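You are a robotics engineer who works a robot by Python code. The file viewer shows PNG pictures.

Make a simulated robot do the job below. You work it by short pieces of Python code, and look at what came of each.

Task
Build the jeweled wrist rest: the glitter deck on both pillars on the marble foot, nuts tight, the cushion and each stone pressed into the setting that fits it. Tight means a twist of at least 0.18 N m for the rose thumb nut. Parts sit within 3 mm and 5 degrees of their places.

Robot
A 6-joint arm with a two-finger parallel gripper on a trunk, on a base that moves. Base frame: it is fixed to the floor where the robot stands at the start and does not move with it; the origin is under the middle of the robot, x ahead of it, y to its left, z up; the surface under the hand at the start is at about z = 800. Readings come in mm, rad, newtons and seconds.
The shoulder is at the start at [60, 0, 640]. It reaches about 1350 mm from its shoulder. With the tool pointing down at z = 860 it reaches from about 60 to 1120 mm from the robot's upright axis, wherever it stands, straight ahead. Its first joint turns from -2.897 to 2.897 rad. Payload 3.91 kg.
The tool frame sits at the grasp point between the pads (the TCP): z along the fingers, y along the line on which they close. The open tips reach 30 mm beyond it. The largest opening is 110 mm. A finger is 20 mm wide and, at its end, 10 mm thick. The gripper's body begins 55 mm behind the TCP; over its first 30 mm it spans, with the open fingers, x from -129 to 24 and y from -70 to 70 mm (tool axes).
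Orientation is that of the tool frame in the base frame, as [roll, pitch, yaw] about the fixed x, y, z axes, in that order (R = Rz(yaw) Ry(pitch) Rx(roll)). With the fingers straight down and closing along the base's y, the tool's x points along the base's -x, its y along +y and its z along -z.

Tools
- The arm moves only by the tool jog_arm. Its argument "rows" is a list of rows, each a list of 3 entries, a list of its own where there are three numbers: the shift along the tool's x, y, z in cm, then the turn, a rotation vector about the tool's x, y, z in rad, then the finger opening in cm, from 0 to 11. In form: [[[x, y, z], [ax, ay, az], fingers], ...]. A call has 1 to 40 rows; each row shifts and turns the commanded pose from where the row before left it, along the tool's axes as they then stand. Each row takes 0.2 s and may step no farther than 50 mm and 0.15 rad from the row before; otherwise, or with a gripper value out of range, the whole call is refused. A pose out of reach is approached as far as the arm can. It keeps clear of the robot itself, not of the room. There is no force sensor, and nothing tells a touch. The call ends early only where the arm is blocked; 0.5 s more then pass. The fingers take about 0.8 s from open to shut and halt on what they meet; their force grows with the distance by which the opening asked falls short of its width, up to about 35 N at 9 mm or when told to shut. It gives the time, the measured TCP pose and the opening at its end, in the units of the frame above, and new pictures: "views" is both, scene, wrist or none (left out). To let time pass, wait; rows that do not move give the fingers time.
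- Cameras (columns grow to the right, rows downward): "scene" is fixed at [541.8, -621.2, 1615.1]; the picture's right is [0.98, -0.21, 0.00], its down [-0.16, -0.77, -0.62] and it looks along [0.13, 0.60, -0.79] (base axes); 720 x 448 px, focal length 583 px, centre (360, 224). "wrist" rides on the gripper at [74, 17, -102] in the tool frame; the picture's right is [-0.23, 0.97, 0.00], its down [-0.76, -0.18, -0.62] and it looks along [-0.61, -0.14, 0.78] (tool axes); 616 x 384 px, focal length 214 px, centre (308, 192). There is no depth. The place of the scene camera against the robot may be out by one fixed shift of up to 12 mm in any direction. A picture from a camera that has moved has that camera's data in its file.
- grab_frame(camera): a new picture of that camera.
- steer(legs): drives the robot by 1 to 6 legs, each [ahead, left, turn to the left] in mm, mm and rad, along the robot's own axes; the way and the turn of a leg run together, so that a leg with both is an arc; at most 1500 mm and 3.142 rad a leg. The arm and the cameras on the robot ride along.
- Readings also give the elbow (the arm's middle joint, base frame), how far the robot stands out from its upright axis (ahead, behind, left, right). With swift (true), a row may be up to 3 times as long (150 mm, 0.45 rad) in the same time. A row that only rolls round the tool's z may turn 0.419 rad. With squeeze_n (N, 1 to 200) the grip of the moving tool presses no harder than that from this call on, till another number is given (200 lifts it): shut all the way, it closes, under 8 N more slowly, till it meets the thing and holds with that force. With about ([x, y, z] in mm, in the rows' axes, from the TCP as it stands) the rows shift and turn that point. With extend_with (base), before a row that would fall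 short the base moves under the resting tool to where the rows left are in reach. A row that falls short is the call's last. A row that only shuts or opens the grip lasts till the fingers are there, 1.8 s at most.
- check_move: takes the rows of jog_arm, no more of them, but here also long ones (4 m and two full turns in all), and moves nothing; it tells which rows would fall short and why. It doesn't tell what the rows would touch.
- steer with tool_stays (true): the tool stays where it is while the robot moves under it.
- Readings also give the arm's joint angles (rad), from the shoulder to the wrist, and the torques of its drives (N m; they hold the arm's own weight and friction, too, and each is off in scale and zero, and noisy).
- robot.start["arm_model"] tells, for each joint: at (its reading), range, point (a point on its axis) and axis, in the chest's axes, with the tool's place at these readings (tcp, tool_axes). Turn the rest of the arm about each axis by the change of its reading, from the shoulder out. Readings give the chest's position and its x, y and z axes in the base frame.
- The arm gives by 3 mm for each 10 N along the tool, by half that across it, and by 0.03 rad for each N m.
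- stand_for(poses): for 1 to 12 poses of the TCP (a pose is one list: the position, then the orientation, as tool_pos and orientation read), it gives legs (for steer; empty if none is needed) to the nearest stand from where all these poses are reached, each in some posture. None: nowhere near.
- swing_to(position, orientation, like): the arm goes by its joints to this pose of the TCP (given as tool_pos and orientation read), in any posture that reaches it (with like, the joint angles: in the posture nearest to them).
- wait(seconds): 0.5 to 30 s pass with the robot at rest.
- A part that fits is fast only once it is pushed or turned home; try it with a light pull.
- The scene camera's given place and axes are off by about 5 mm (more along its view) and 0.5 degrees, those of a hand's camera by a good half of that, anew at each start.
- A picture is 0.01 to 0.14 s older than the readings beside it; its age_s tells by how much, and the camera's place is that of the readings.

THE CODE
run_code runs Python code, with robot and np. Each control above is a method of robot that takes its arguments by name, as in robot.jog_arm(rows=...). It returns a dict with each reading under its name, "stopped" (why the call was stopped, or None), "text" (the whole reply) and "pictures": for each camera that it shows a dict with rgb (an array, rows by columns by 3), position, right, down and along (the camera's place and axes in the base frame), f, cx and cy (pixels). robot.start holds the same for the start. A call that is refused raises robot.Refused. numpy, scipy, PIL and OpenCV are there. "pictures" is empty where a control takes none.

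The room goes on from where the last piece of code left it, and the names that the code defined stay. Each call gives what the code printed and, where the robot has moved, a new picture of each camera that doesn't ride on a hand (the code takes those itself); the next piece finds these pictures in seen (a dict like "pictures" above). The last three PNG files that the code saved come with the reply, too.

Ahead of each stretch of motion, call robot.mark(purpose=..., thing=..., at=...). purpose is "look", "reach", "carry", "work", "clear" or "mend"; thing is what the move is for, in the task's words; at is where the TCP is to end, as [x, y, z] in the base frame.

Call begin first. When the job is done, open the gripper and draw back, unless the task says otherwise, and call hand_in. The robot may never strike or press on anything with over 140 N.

Request:
begin()

```text
The code runs in /workdir/runs/start0.
t: 0.0
tool_pos: [695.9, 69.8, 1104.2]
orientation: [3.141, 0.001, 3.141]
grip_width: 110.3
joint angles: [-0.11, 0.079, 0.0, 1.422, 0.0, 1.637, 0.108]
joint torques: [-1.48, -32.5, -0.8, -19.82, -0.4, 0.0, 0.0]
elbow: [150.2, 8.2, 1223.6]
robot x, y, heading: [-1.4, 2.5, 0.0]
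stands out: [827.0, 305.0, 305.0, 305.0]
chest position: [61.9, 0.5, 639.1]
chest axes: [[1.0, 0.0, -0.0034], [0.0, 1.0, -0.0003], [0.0034, 0.0003, 1.0]]
at 0 s; pictures: scene
```

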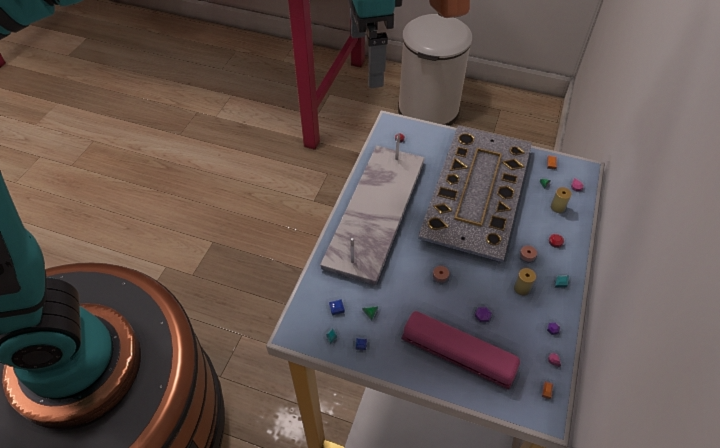

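```python
import numpy as np, cv2
from PIL import Image
print(robot.start.keys())
print(robot.start['arm_model'])
print(robot.start['text'])
s=robot.grab_frame(camera='scene'); w=robot.grab_frame(camera='wrist')
print(s['text']); print(w['text'])
ps=s['pictures']['scene']; pw=w['pictures']['wrist']
print({k:v for k,v in ps.items() if k!='rgb'});print({k:v for k,v in pw.items() if k!='rgb'})
Image.fromarray(ps['rgb'][100:448,250:630]).resize((380*4,348*4),Image.LANCZOS).save('s.png')
Image.fromarray(pw['rgb']).resize((616*2,384*2),Image.LANCZOS).save('w.png')
```

```text
dict_keys(['stopped', 'text', 't', 'tool_pos', 'orientation', 'grip_width', 'joint angles', 'joint torques', 'elbow', 'robot x, y, heading', 'stands out', 'chest position', 'chest axes', 'pictures', 'arm_model'])
{'at': [-0.10961, 0.07906, 0.0, 1.42175, -0.00035, 1.63782, 0.10891], 'range': [[-2.86234, 2.86234], [-1.46608, 2.05949], [0.0, 0.0], [0.03491, 2.56563], [-2.86234, 2.86234], [-2.00713, 2.00713], [-3.00197, 3.00197]], 'point': [[-1.7, -0.1, -149.3], [-2.2, -0.2, 0.7], [11.2, 1.3, 178.1], [88.2, 9.8, 588.3], [258.4, 28.6, 647.3], [627.3, 69.2, 674.5], [627.8, 69.2, 604.5]], 'axis': [[0.0034, 0.0003, -1.0], [-0.1094, 0.994, -0.0001], [0.0, 0.0, 0.0], [-0.1094, 0.994, -0.0001], [0.9913, 0.1091, 0.0733], [-0.1094, 0.994, -0.0005], [0.0063, 0.0002, -1.0]], 'slides': [False, False, False, False, False, False, False], 'tcp': [628.6, 69.2, 469.5], 'tool_axes': [[-1.0, -0.0007, -0.0063], [-0.0007, 1.0, 0.0002], [0.0063, 0.0002, -1.0]]}
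t: 0.0
tool_pos: [695.9, 69.8, 1104.2]
orientation: [3.141, 0.001, 3.141]
grip_width: 110.3
joint angles: [-0.11, 0.079, 0.0, 1.422, 0.0, 1.637, 0.108]
joint torques: [-1.48, -32.5, -0.8, -19.82, -0.4, 0.0, 0.0]
elbow: [150.2, 8.2, 1223.6]
robot x, y, heading: [-1.4, 2.5, 0.0]
stands out: [827.0, 305.0, 305.0, 305.0]
chest position: [61.9, 0.5, 639.1]
chest axes: [[1.0, 0.0, -0.0034], [0.0, 1.0, -0.0003], [0.0034, 0.0003, 1.0]]
taken
taken
{'position': array([ 541.8, -621.2, 1615.1]), 'right': array([ 0.9781, -0.208 ,  0.    ]), 'down': array([-0.1634, -0.7687, -0.6184]), 'along': array([ 0.1286,  0.6049, -0.7858]), 'f': 582.8, 'cx': 360.0, 'cy': 224.0, 'age_s': 0.081}
{'position': array([ 622.4,   86.8, 1206.3]), 'right': array([0.2285, 0.9736, 0.    ]), 'down': array([ 0.7629, -0.179 ,  0.6213]), 'along': array([ 0.6048, -0.1419, -0.7836]), 'f': 213.7, 'cx': 308.0, 'cy': 192.0, 'age_s': 0.039}
at 0 s; pictures: s.png, w.png
```

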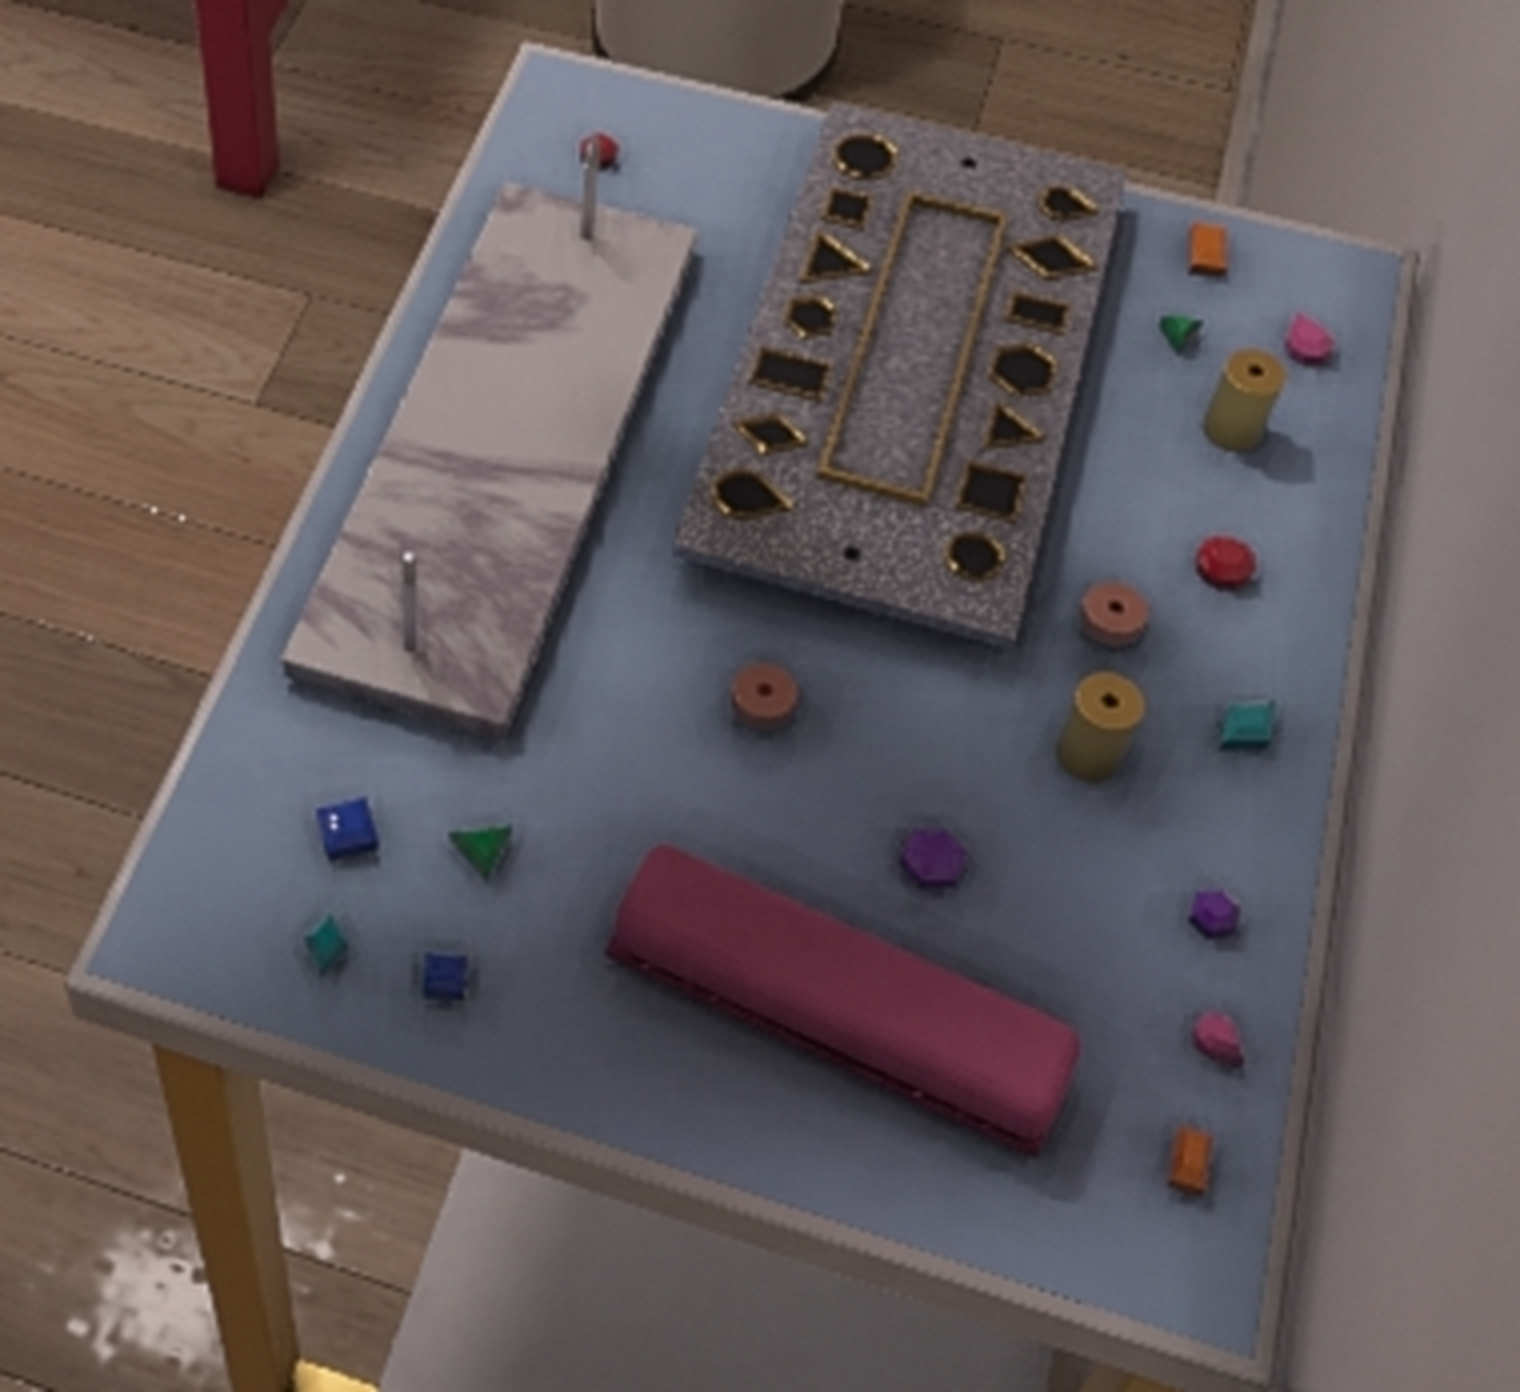

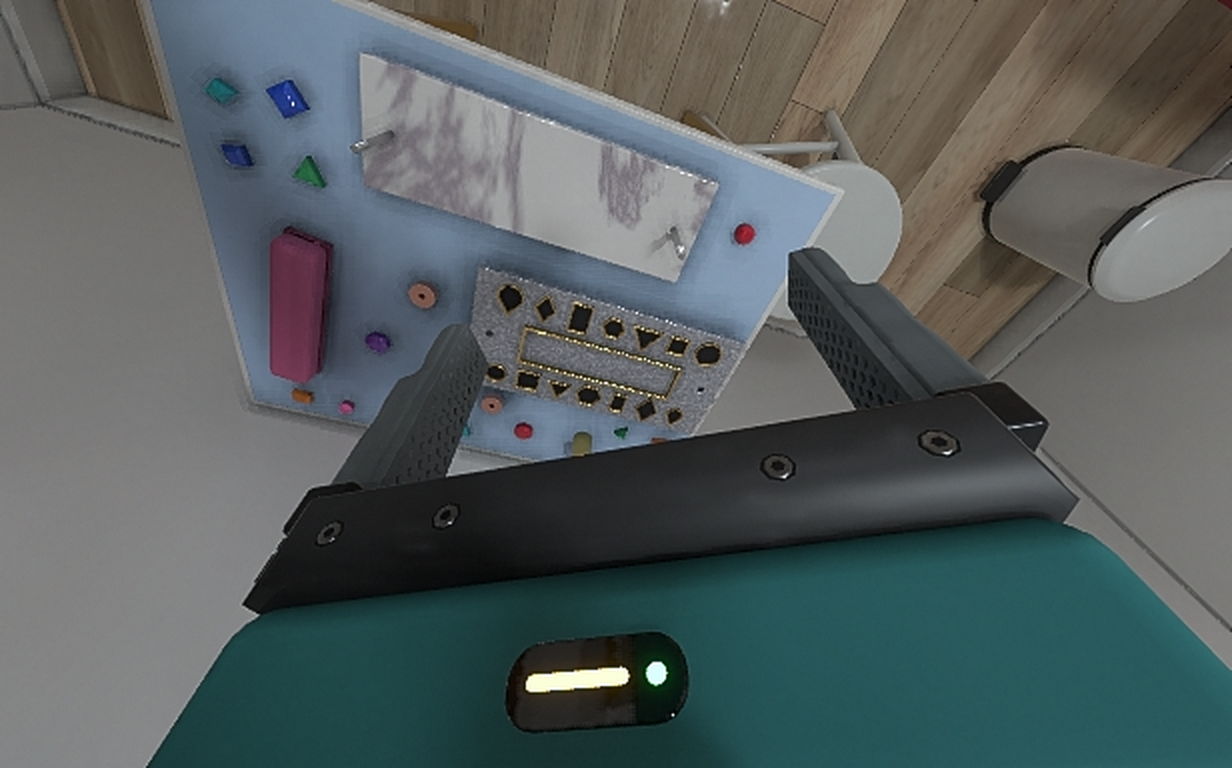

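```python
from scipy.spatial.transform import Rotation as Rot
from PIL import ImageDraw
def grab(cam,n=8):
    acc=[];p=None
    for i in range(n):
        r=robot.grab_frame(camera=cam);p=r['pictures'][cam];acc.append(p['rgb'].astype(np.float32))
    q=dict(p);q['rgb']=np.mean(acc,0);q['sd']=float(np.std(acc,0).mean())
    q['tool_pos']=np.array(r['tool_pos']) if 'tool_pos' in r else None
    return q
S0=grab('scene',16);W0=grab('wrist',16)
print(S0['sd'],W0['sd'],W0['tool_pos'],robot.grab_frame(camera='wrist').keys())
def proj(c,P):
    d=np.asarray(P,float)-c['position']
    z=d@c['along']
    return np.stack([c['cx']+c['f']*(d@c['right'])/z,c['cy']+c['f']*(d@c['down'])/z],-1)
def ray(c,uv):
    uv=np.asarray(uv,float)
    d=c['along']+((uv[...,0:1]-c['cx'])/c['f'])*c['right']+((uv[...,1:2]-c['cy'])/c['f'])*c['down']
    return d/np.linalg.norm(d,axis=-1,keepdims=True)
def back(c,uv,z):
    d=ray(c,uv);t=(z-c['position'][2])/d[...,2:3]
    return c['position']+t*d
def tri(obs):
    A=np.zeros((3,3));b=np.zeros(3)
    for c,uv in obs:
        d=ray(c,uv);M=np.eye(3)-np.outer(d,d);A+=M;b+=M@c['position']
    P=np.linalg.solve(A,b)
    return P,[np.round(proj(c,P)-uv,2) for c,uv in obs]
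def u8(a,g=1.0): return np.clip(a*g,0,255).astype(np.uint8)
def crop(c,x0,y0,x1,y1,k,g=1.0,grid=10):
    # continuous pixel coords: pixel i spans [i,i+1]
    im=Image.fromarray(u8(c['rgb'][y0:y1,x0:x1],g)).resize(((x1-x0)*k,(y1-y0)*k),Image.BICUBIC)
    d=ImageDraw.Draw(im)
    if grid:
        for x in range(-(-x0//grid)*grid,x1,grid):
            d.line([((x-x0)*k,0),((x-x0)*k,8)],fill='yellow');d.text(((x-x0)*k+2,8),str(x),fill='yellow')
        for y in range(-(-y0//grid)*grid,y1,grid):
            d.line([(0,(y-y0)*k),(8,(y-y0)*k)],fill='yellow');d.text((10,(y-y0)*k-4),str(y),fill='yellow')
    return im
def ortho(c,x0,x1,y0,y1,z,k):
    # image: right=+x, up=+y
    xs=x0+(np.arange(int((x1-x0)*k))+.5)/k; ys=y1-(np.arange(int((y1-y0)*k))+.5)/k
    X,Y=np.meshgrid(xs,ys);uv=proj(c,np.stack([X,Y,np.full_like(X,z)],-1)).astype(np.float32)-0.5
    return cv2.remap(c['rgb'].astype(np.float32),uv[...,0],uv[...,1],cv2.INTER_CUBIC)
def orthoim(c,x0,x1,y0,y1,z,k,g=1.0,grid=50):
    im=Image.fromarray(u8(ortho(c,x0,x1,y0,y1,z,k),g));d=ImageDraw.Draw(im)
    for x in range(-(-int(x0)//grid)*grid,int(x1),grid):
        d.text(((x-x0)*k+2,2),str(x),fill='yellow')
        for y in range(-(-int(y0)//grid)*grid,int(y1),grid):
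            px,py=(x-x0)*k,(y1-y)*k;d.line([(px-3,py),(px+3,py)],fill='yellow');d.line([(px,py-3),(px,py+3)],fill='yellow')
    for y in range(-(-int(y0)//grid)*grid,int(y1),grid): d.text((2,(y1-y)*k-10),str(y),fill='yellow')
    return im
orthoim(S0,480,1100,-330,330,800,2,1.4).save('a.png')
orthoim(W0,480,1100,-330,330,800,2,1.4).save('b.png')
crop(W0,90,10,390,240,5,1.3).save('c.png')
```

```text
0.7290767431259155 4.184504985809326 None dict_keys(['stopped', 'text', 'taken', 'pictures'])
at 0 s; pictures: a.png, b.png, c.png
```

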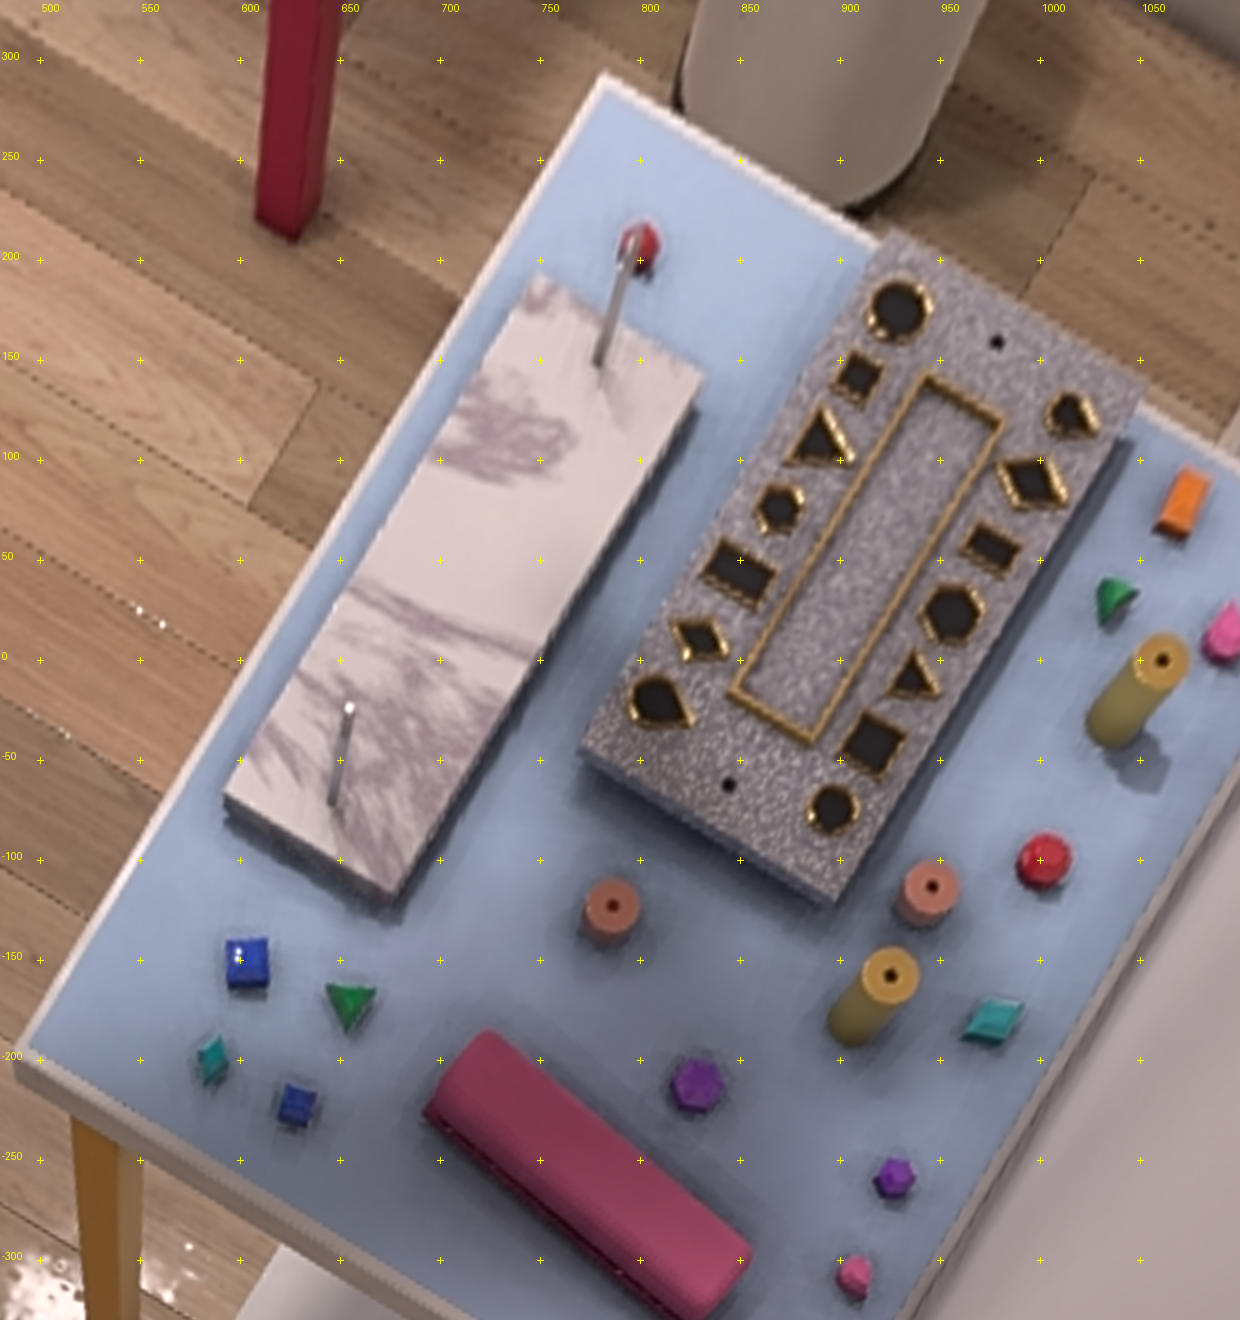

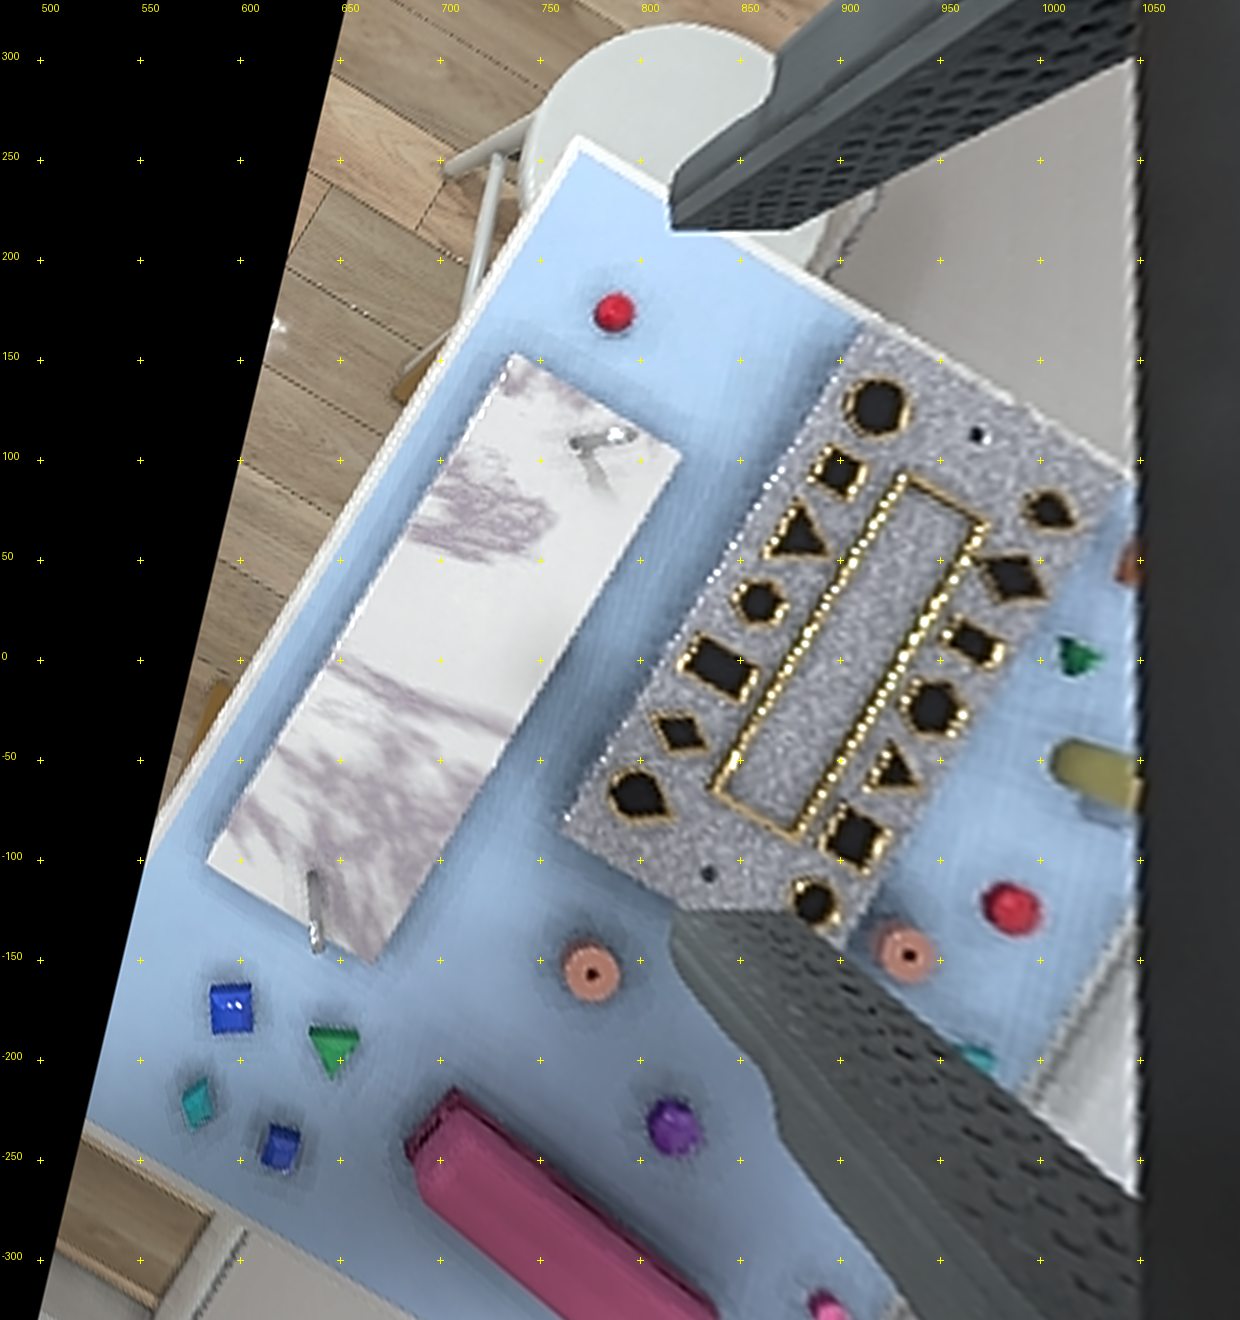

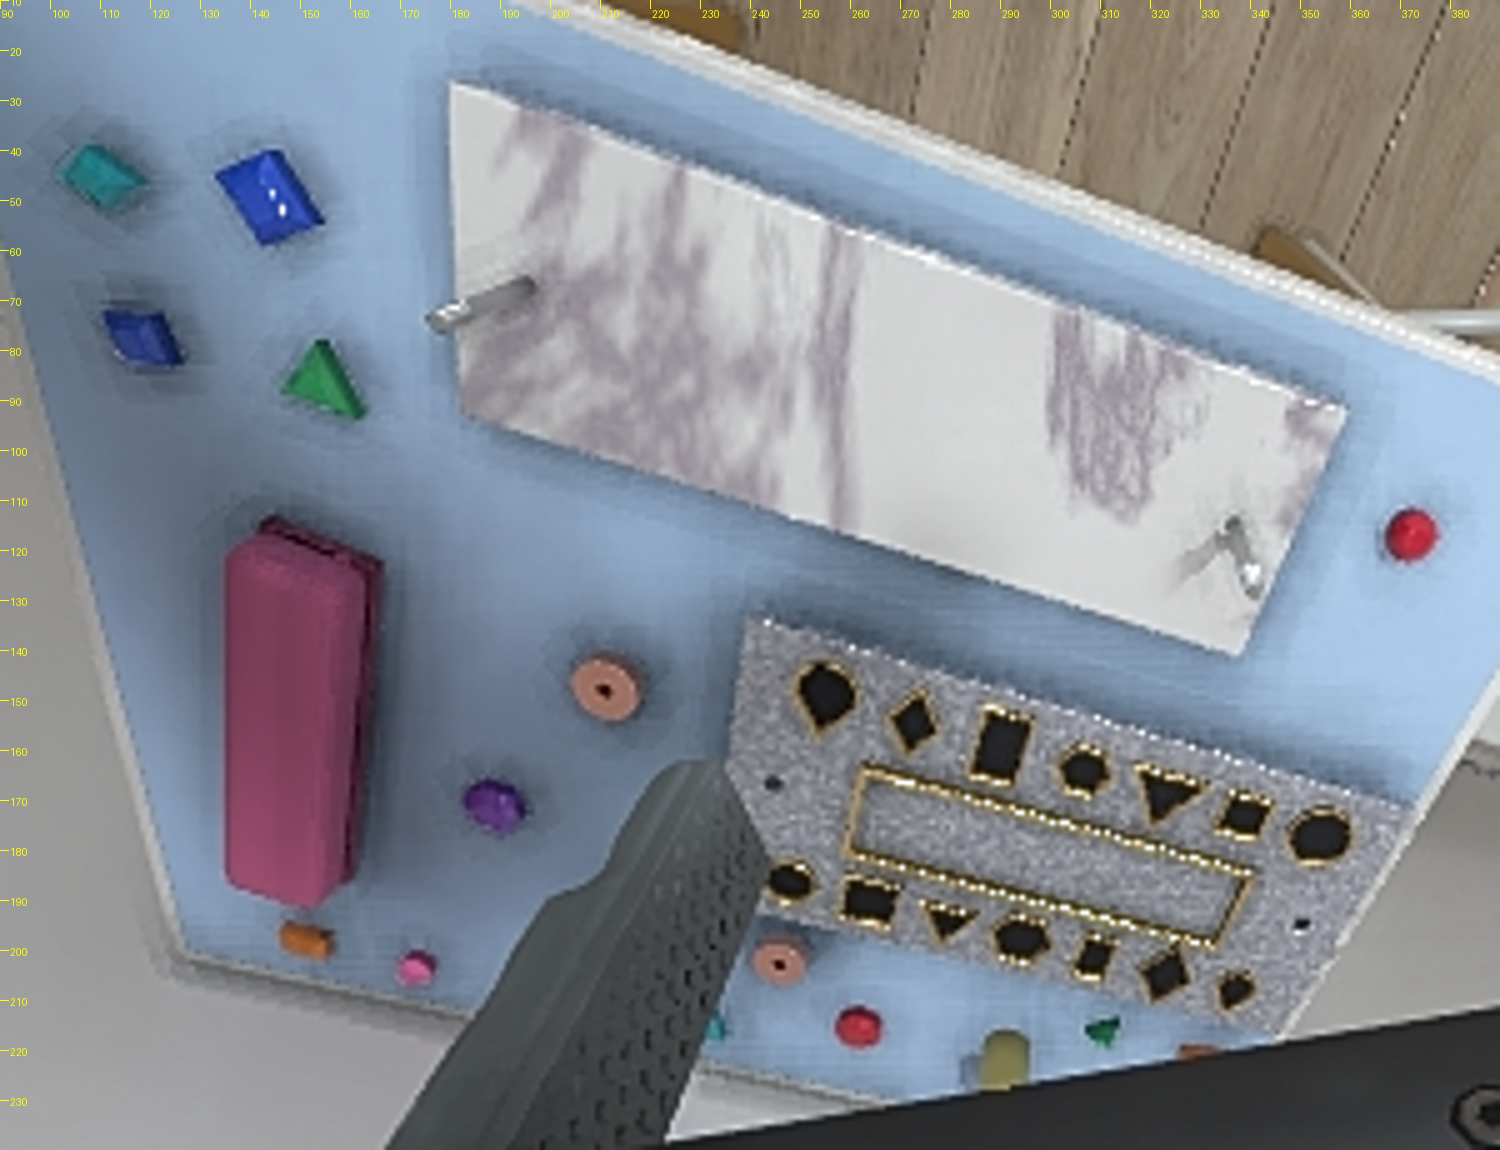

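```python
def gam(c,g=0.6):
    q=dict(c);q['rgb']=255*(c['rgb']/255)**g;return q
crop(gam(S0),405,115,555,275,9,1.15).save('a.png')
crop(gam(S0),310,120,440,295,8,1.1).save('b.png')
crop(gam(S0),390,225,590,405,7,1.15).save('c.png')
```

```text
at 0 s; pictures: a.png, b.png, c.png
```

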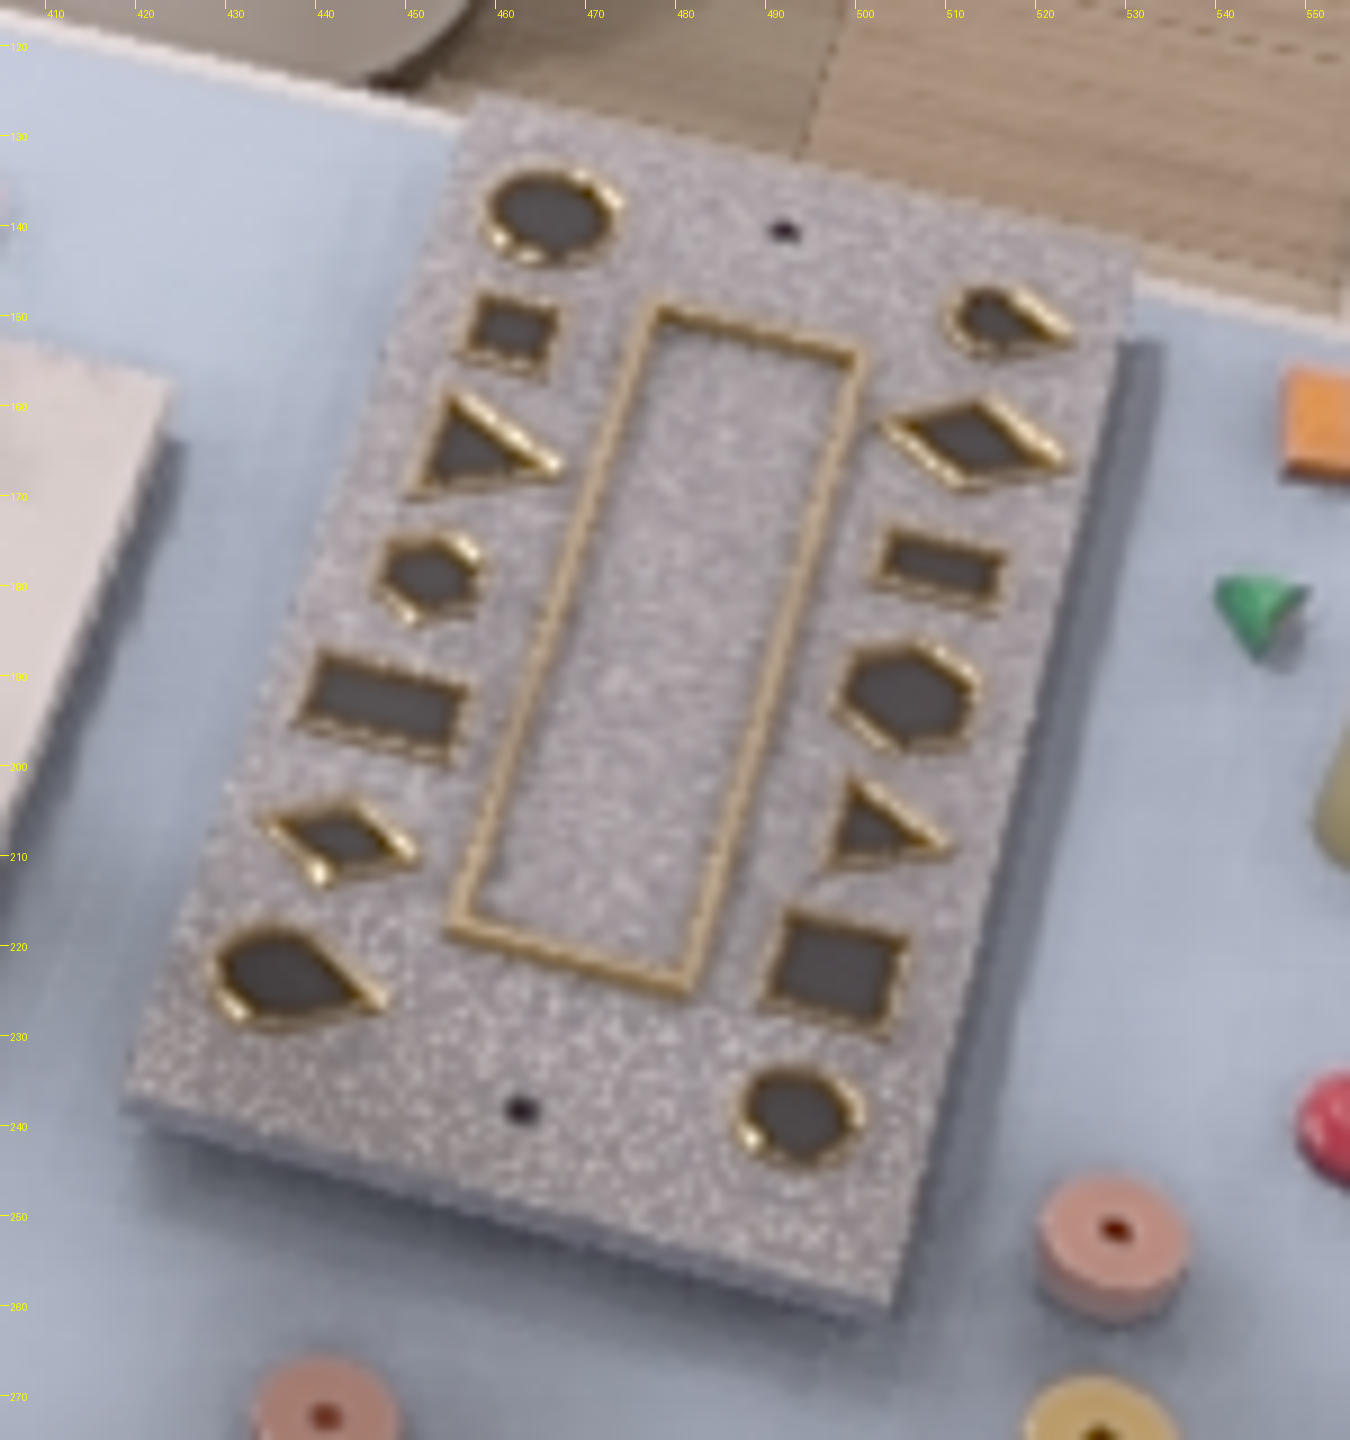

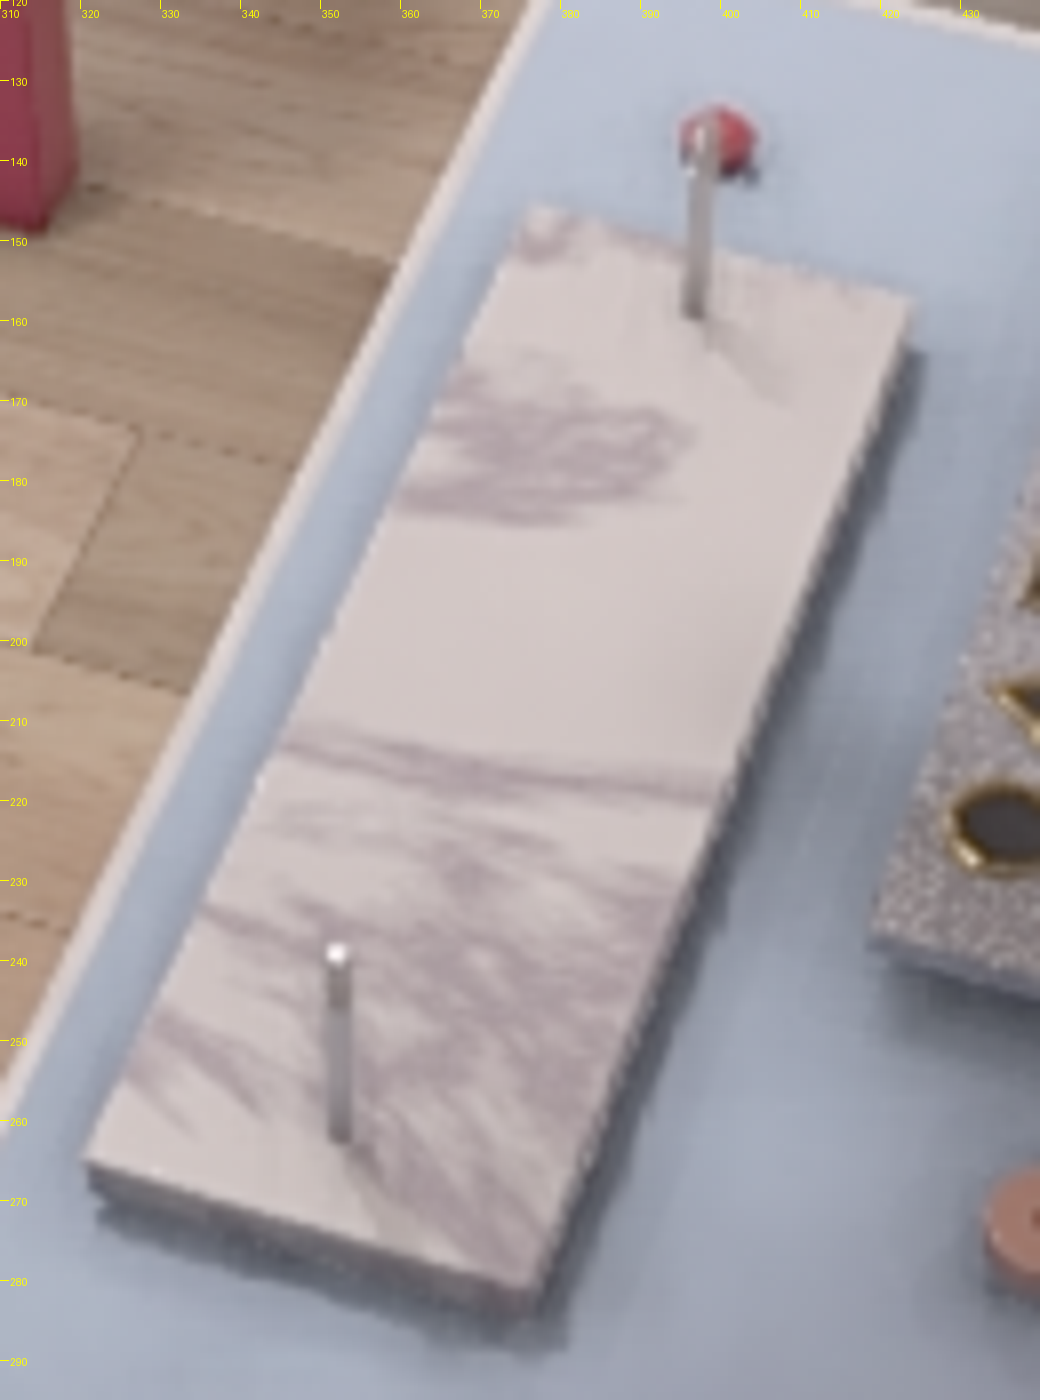

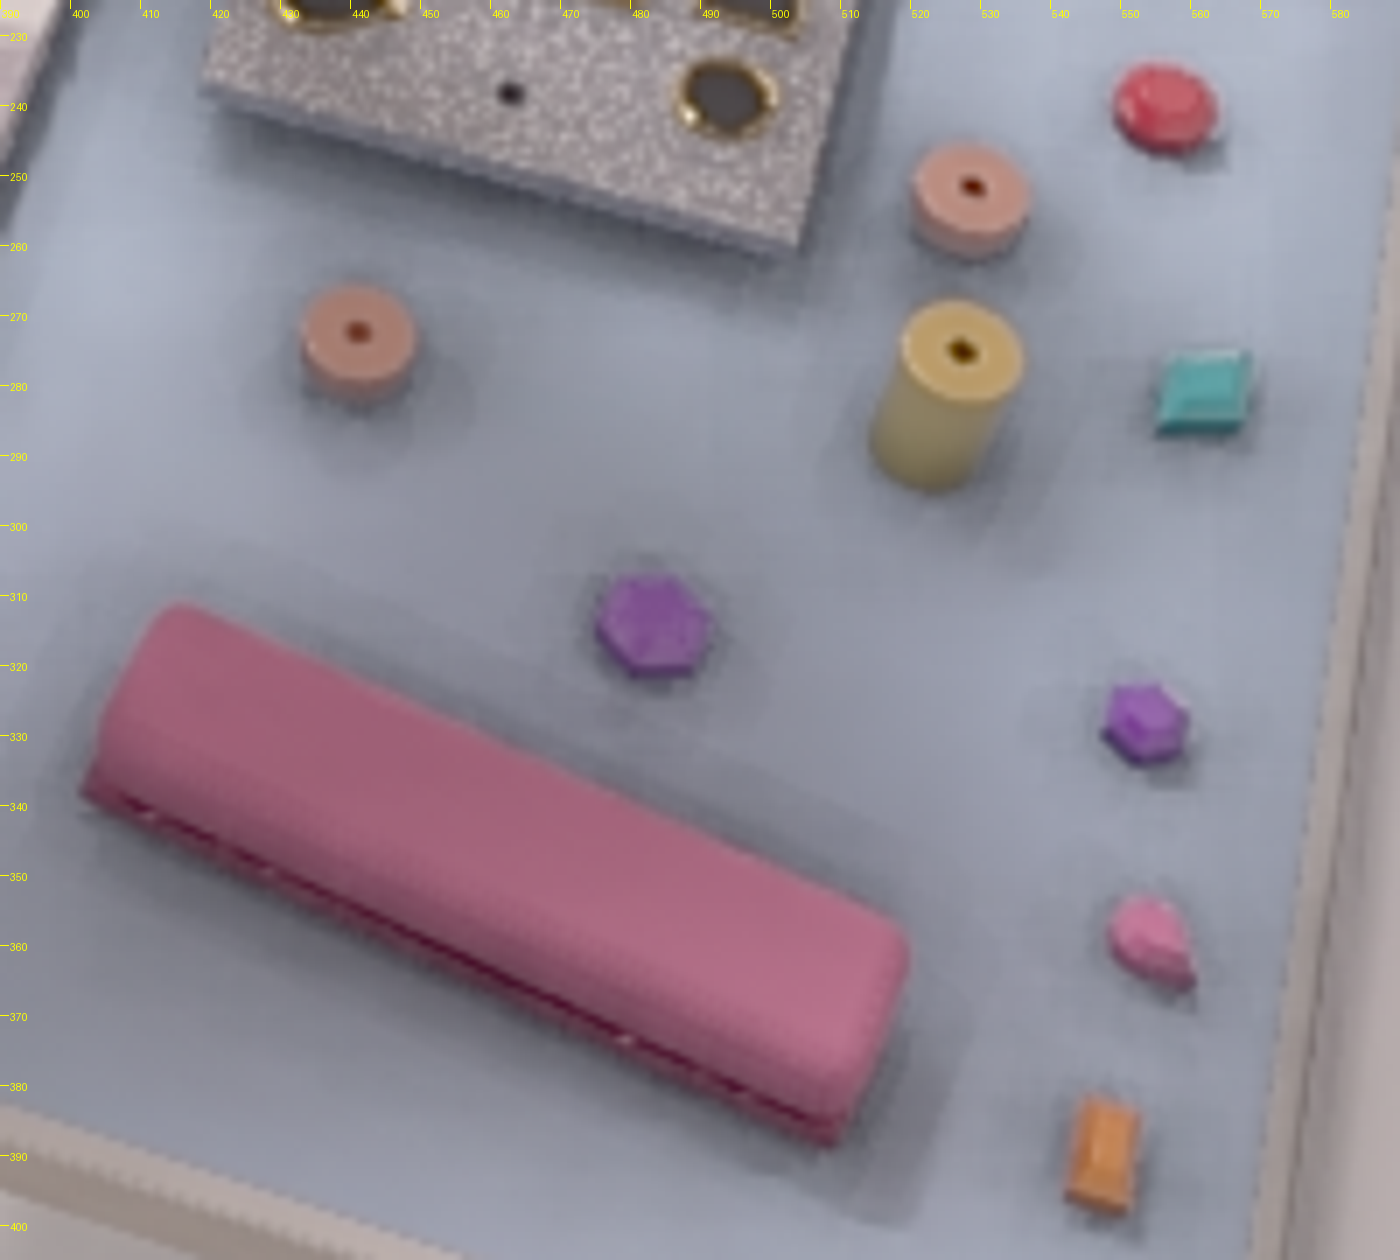

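```python
F={'hN':((462.8,238.2),(244.5,166.5)),'hF':((492.2,140.6),(350.2,194.7)),
'fNL':((320.5,264.5),(180,26.3)),'fNR':((376,281),(182,92.5)),'fFR':((424.5,157.5),(338,141)),'fFL':((376,145.5),(360,91.5)),
'nut1':((441.1,272.4),(210.8,148)),'nut2':((529,251.6),(245.8,202.8)),'studN':((352,238.8),(177.5,74)),
'studNb':((352.5,262),(195,67)),'studFb':((396.7,159),(336.5,115)),
'dNL':((418.5,236.3),(239.5,132.5)),'redS':((399.7,137.5),(372.3,117)),'purpL':((483.3,313.8),(189,171.2)),'redL':((556.5,240),(261.8,215.3)),
'rimNL':((455.5,217.8),(263,163.5)),'rimNR':((481.3,224.5),(259.5,181)),'rimFL':((477.3,148.8),(340.5,184.5)),'rimFR':((501,153.8),(333,198.5))}
for k,(a,b) in F.items():
    P,e=tri([(S0,np.array(a)),(W0,np.array(b))]);print(k,P.round(1),e)
crop(gam(S0),350,100,620,200,5,1.1).save('a.png')
crop(gam(W0),230,120,430,240,7,1.1).save('b.png')
crop(gam(S0),255,280,415,400,8,1.1).save('c.png')
```

```text
hN [822.7 -90.3 837. ] [array([-3.96,  2.15]), array([1.38, 3.44])]
hF [946.7 112.5 839.9] [array([-3.82,  3.91]), array([1.96, 4.05])]
fNL [587.9 -86.7 832.4] [array([-1.28,  0.02]), array([0.69, 1.82])]
fNR [ 666.9 -135.4  830.3] [array([-2.61,  0.52]), array([1.19, 2.72])]
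fFR [811.4 102.8 837.1] [array([-3.71,  2.25]), array([1.3, 4.1])]
fFL [730.1 147.5 844.8] [array([-3.07,  1.13]), array([0.64, 4.09])]
nut1 [ 771.5 -141.3  828.1] [array([-3.52,  1.46]), array([1.29, 3.01])]
nut2 [ 924.2 -133.7  826.2] [array([-4.19,  2.99]), array([1.36, 3.21])]
studN [638.2 -91.  892.8] [array([-2.32,  0.33]), array([1.32, 3.05])]
studNb [638.1 -93.3 832.9] [array([-2.11,  0.28]), array([0.98, 2.53])]
studFb [759.5 106.3 842.7] [array([-3.29,  1.5 ]), array([0.96, 3.94])]
dNL [752.5 -69.8 836.9] [array([-3.68,  1.44]), array([1.32, 3.57])]
redS [780.8 167.5 834.9] [array([-3.43,  1.85]), array([1.02, 4.23])]
purpL [ 815.9 -222.2  816.8] [array([-3.95,  1.85]), array([1.35, 2.89])]
redL [ 982.3 -116.3  817. ] [array([-4.55,  3.7 ]), array([1.46, 3.45])]
rimNL [822.5 -49.5 841.3] [array([-3.89,  2.2 ]), array([1.37, 3.57])]
rimNR [861.2 -72.2 840.5] [array([-3.65,  2.35]), array([1.29, 3.16])]
rimFL [910.1  94.7 843.8] [array([-3.95,  3.59]), array([1.83, 4.15])]
rimFR [948.3  73.3 842. ] [array([-4.37,  4.26]), array([2.03, 4.41])]
at 0 s; pictures: a.png, b.png, c.png
```

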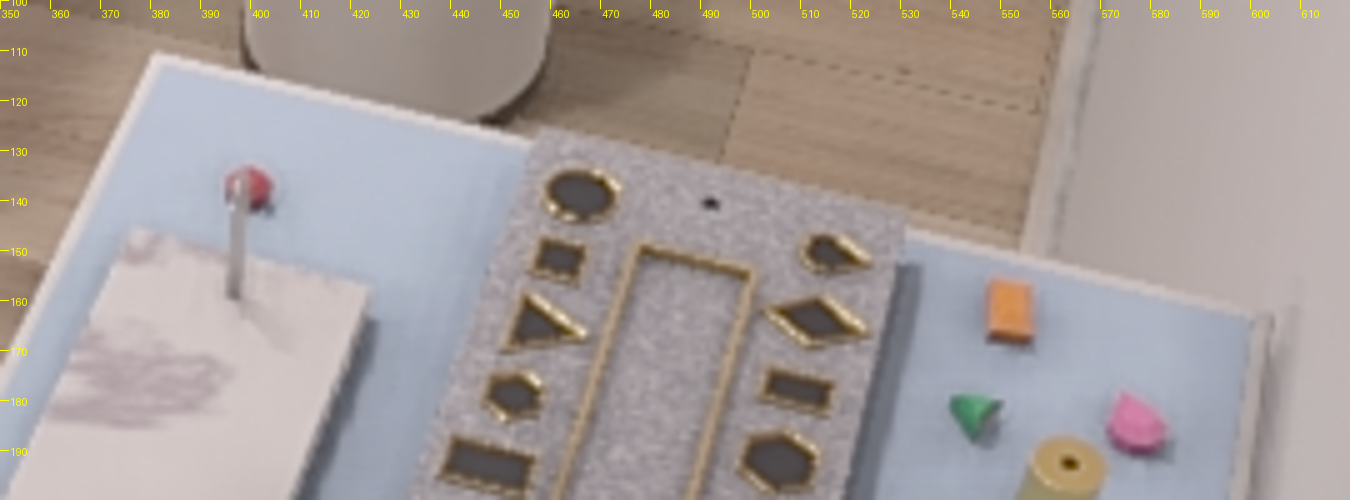

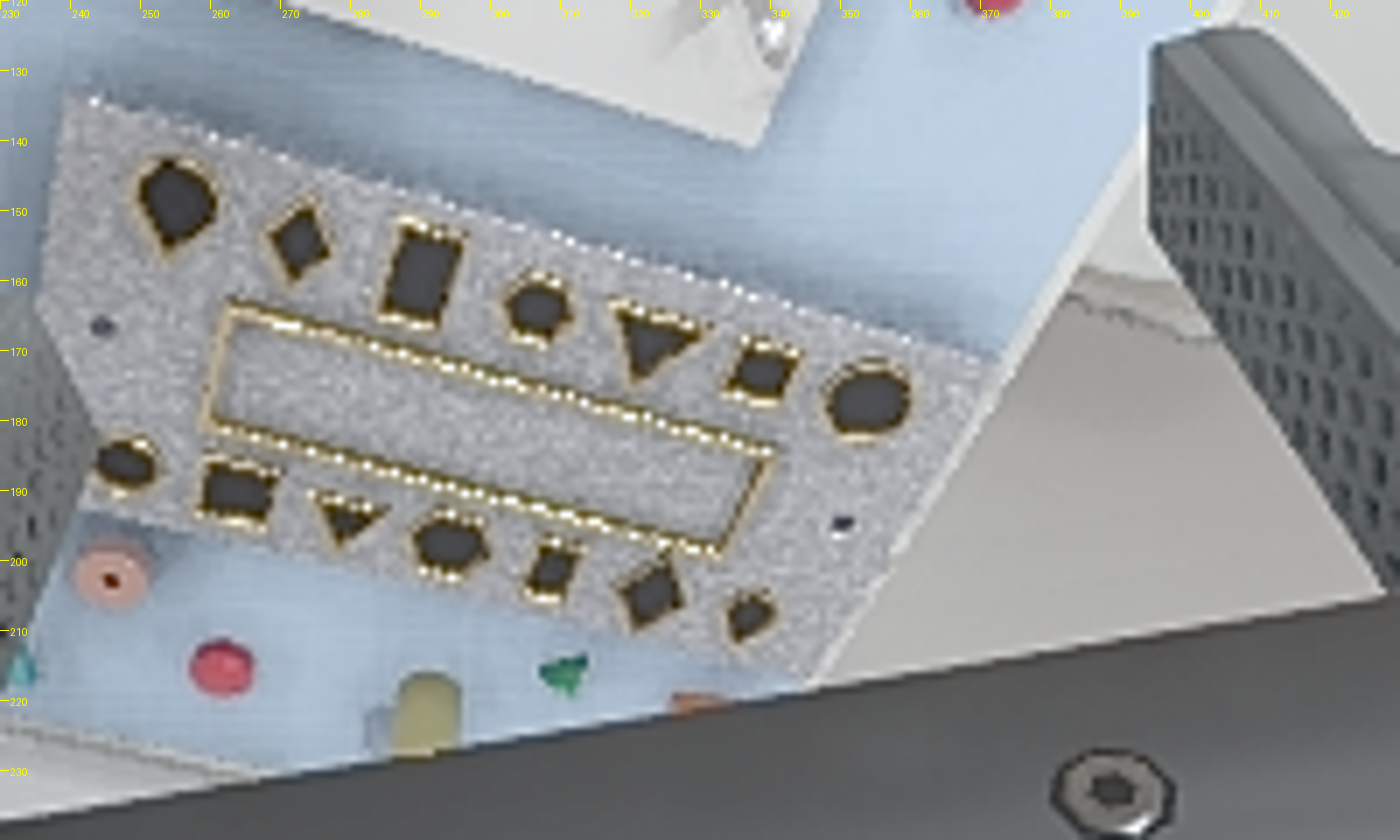

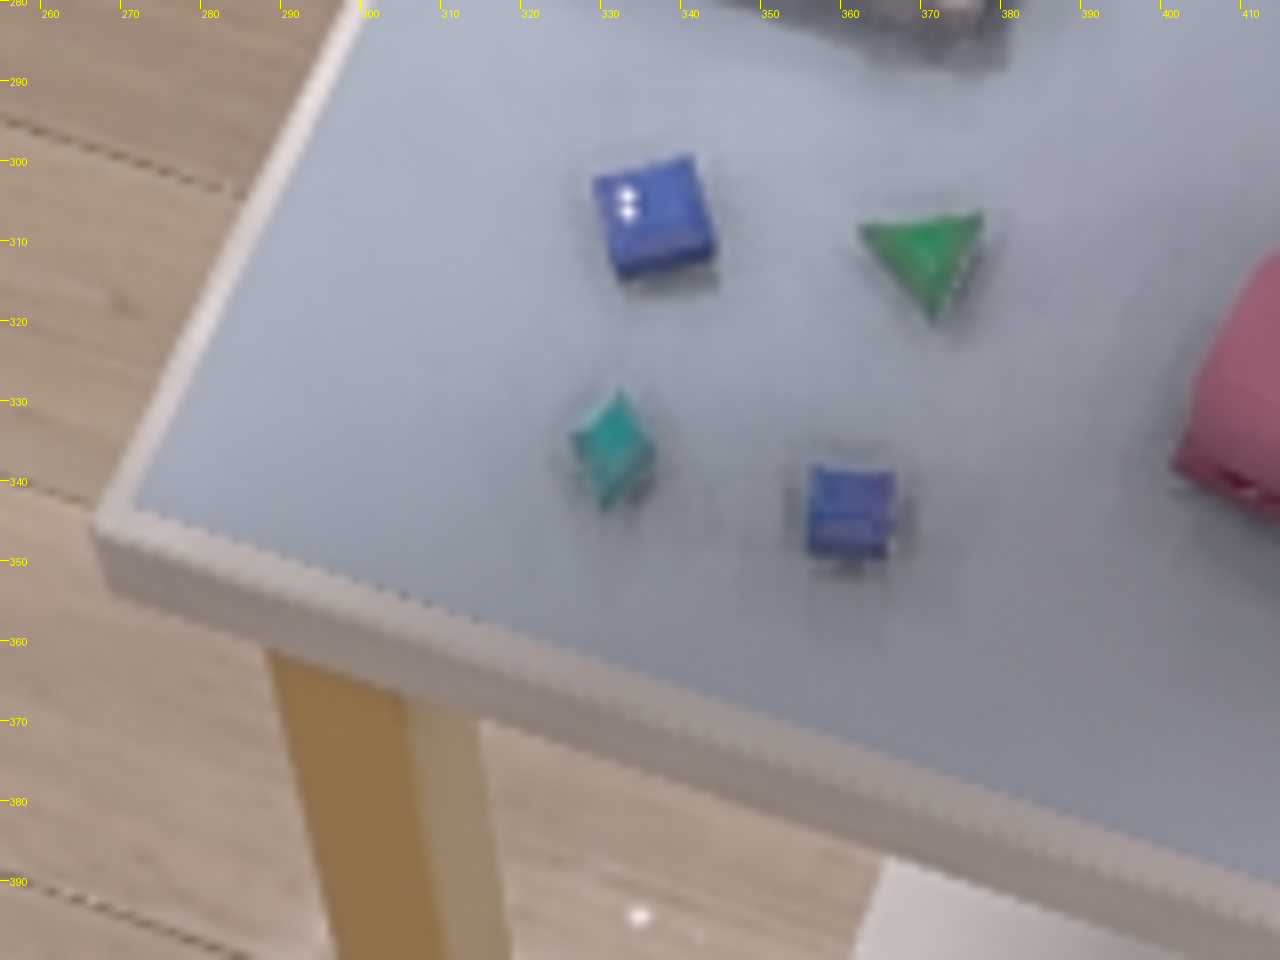

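```python
crop(gam(S0),520,0,680,180,7,1.1).save('a.png')
crop(gam(S0),320,0,500,110,7,1.1).save('b.png')
crop(gam(W0),0,0,200,230,5,1.1).save('c.png')
for uv in [(554.5,148),(561,102)]: print(back(S0,uv,0))
for uv in [(603,163),(567,440),(381,111),(267,346)]: print(back(S0,uv,815))
```

```text
[ 1.63279810e+03  8.34872446e+02 -2.27373675e-13]
[1772.51112621 1086.74634571    0.        ]
[1155.98749589   43.03853523  815.        ]
[ 869.28581908 -427.18602984  815.        ]
[776.73123888 275.68630894 815.        ]
[ 487.8758839  -204.05958965  815.        ]
at 0 s; pictures: a.png, b.png, c.png
```

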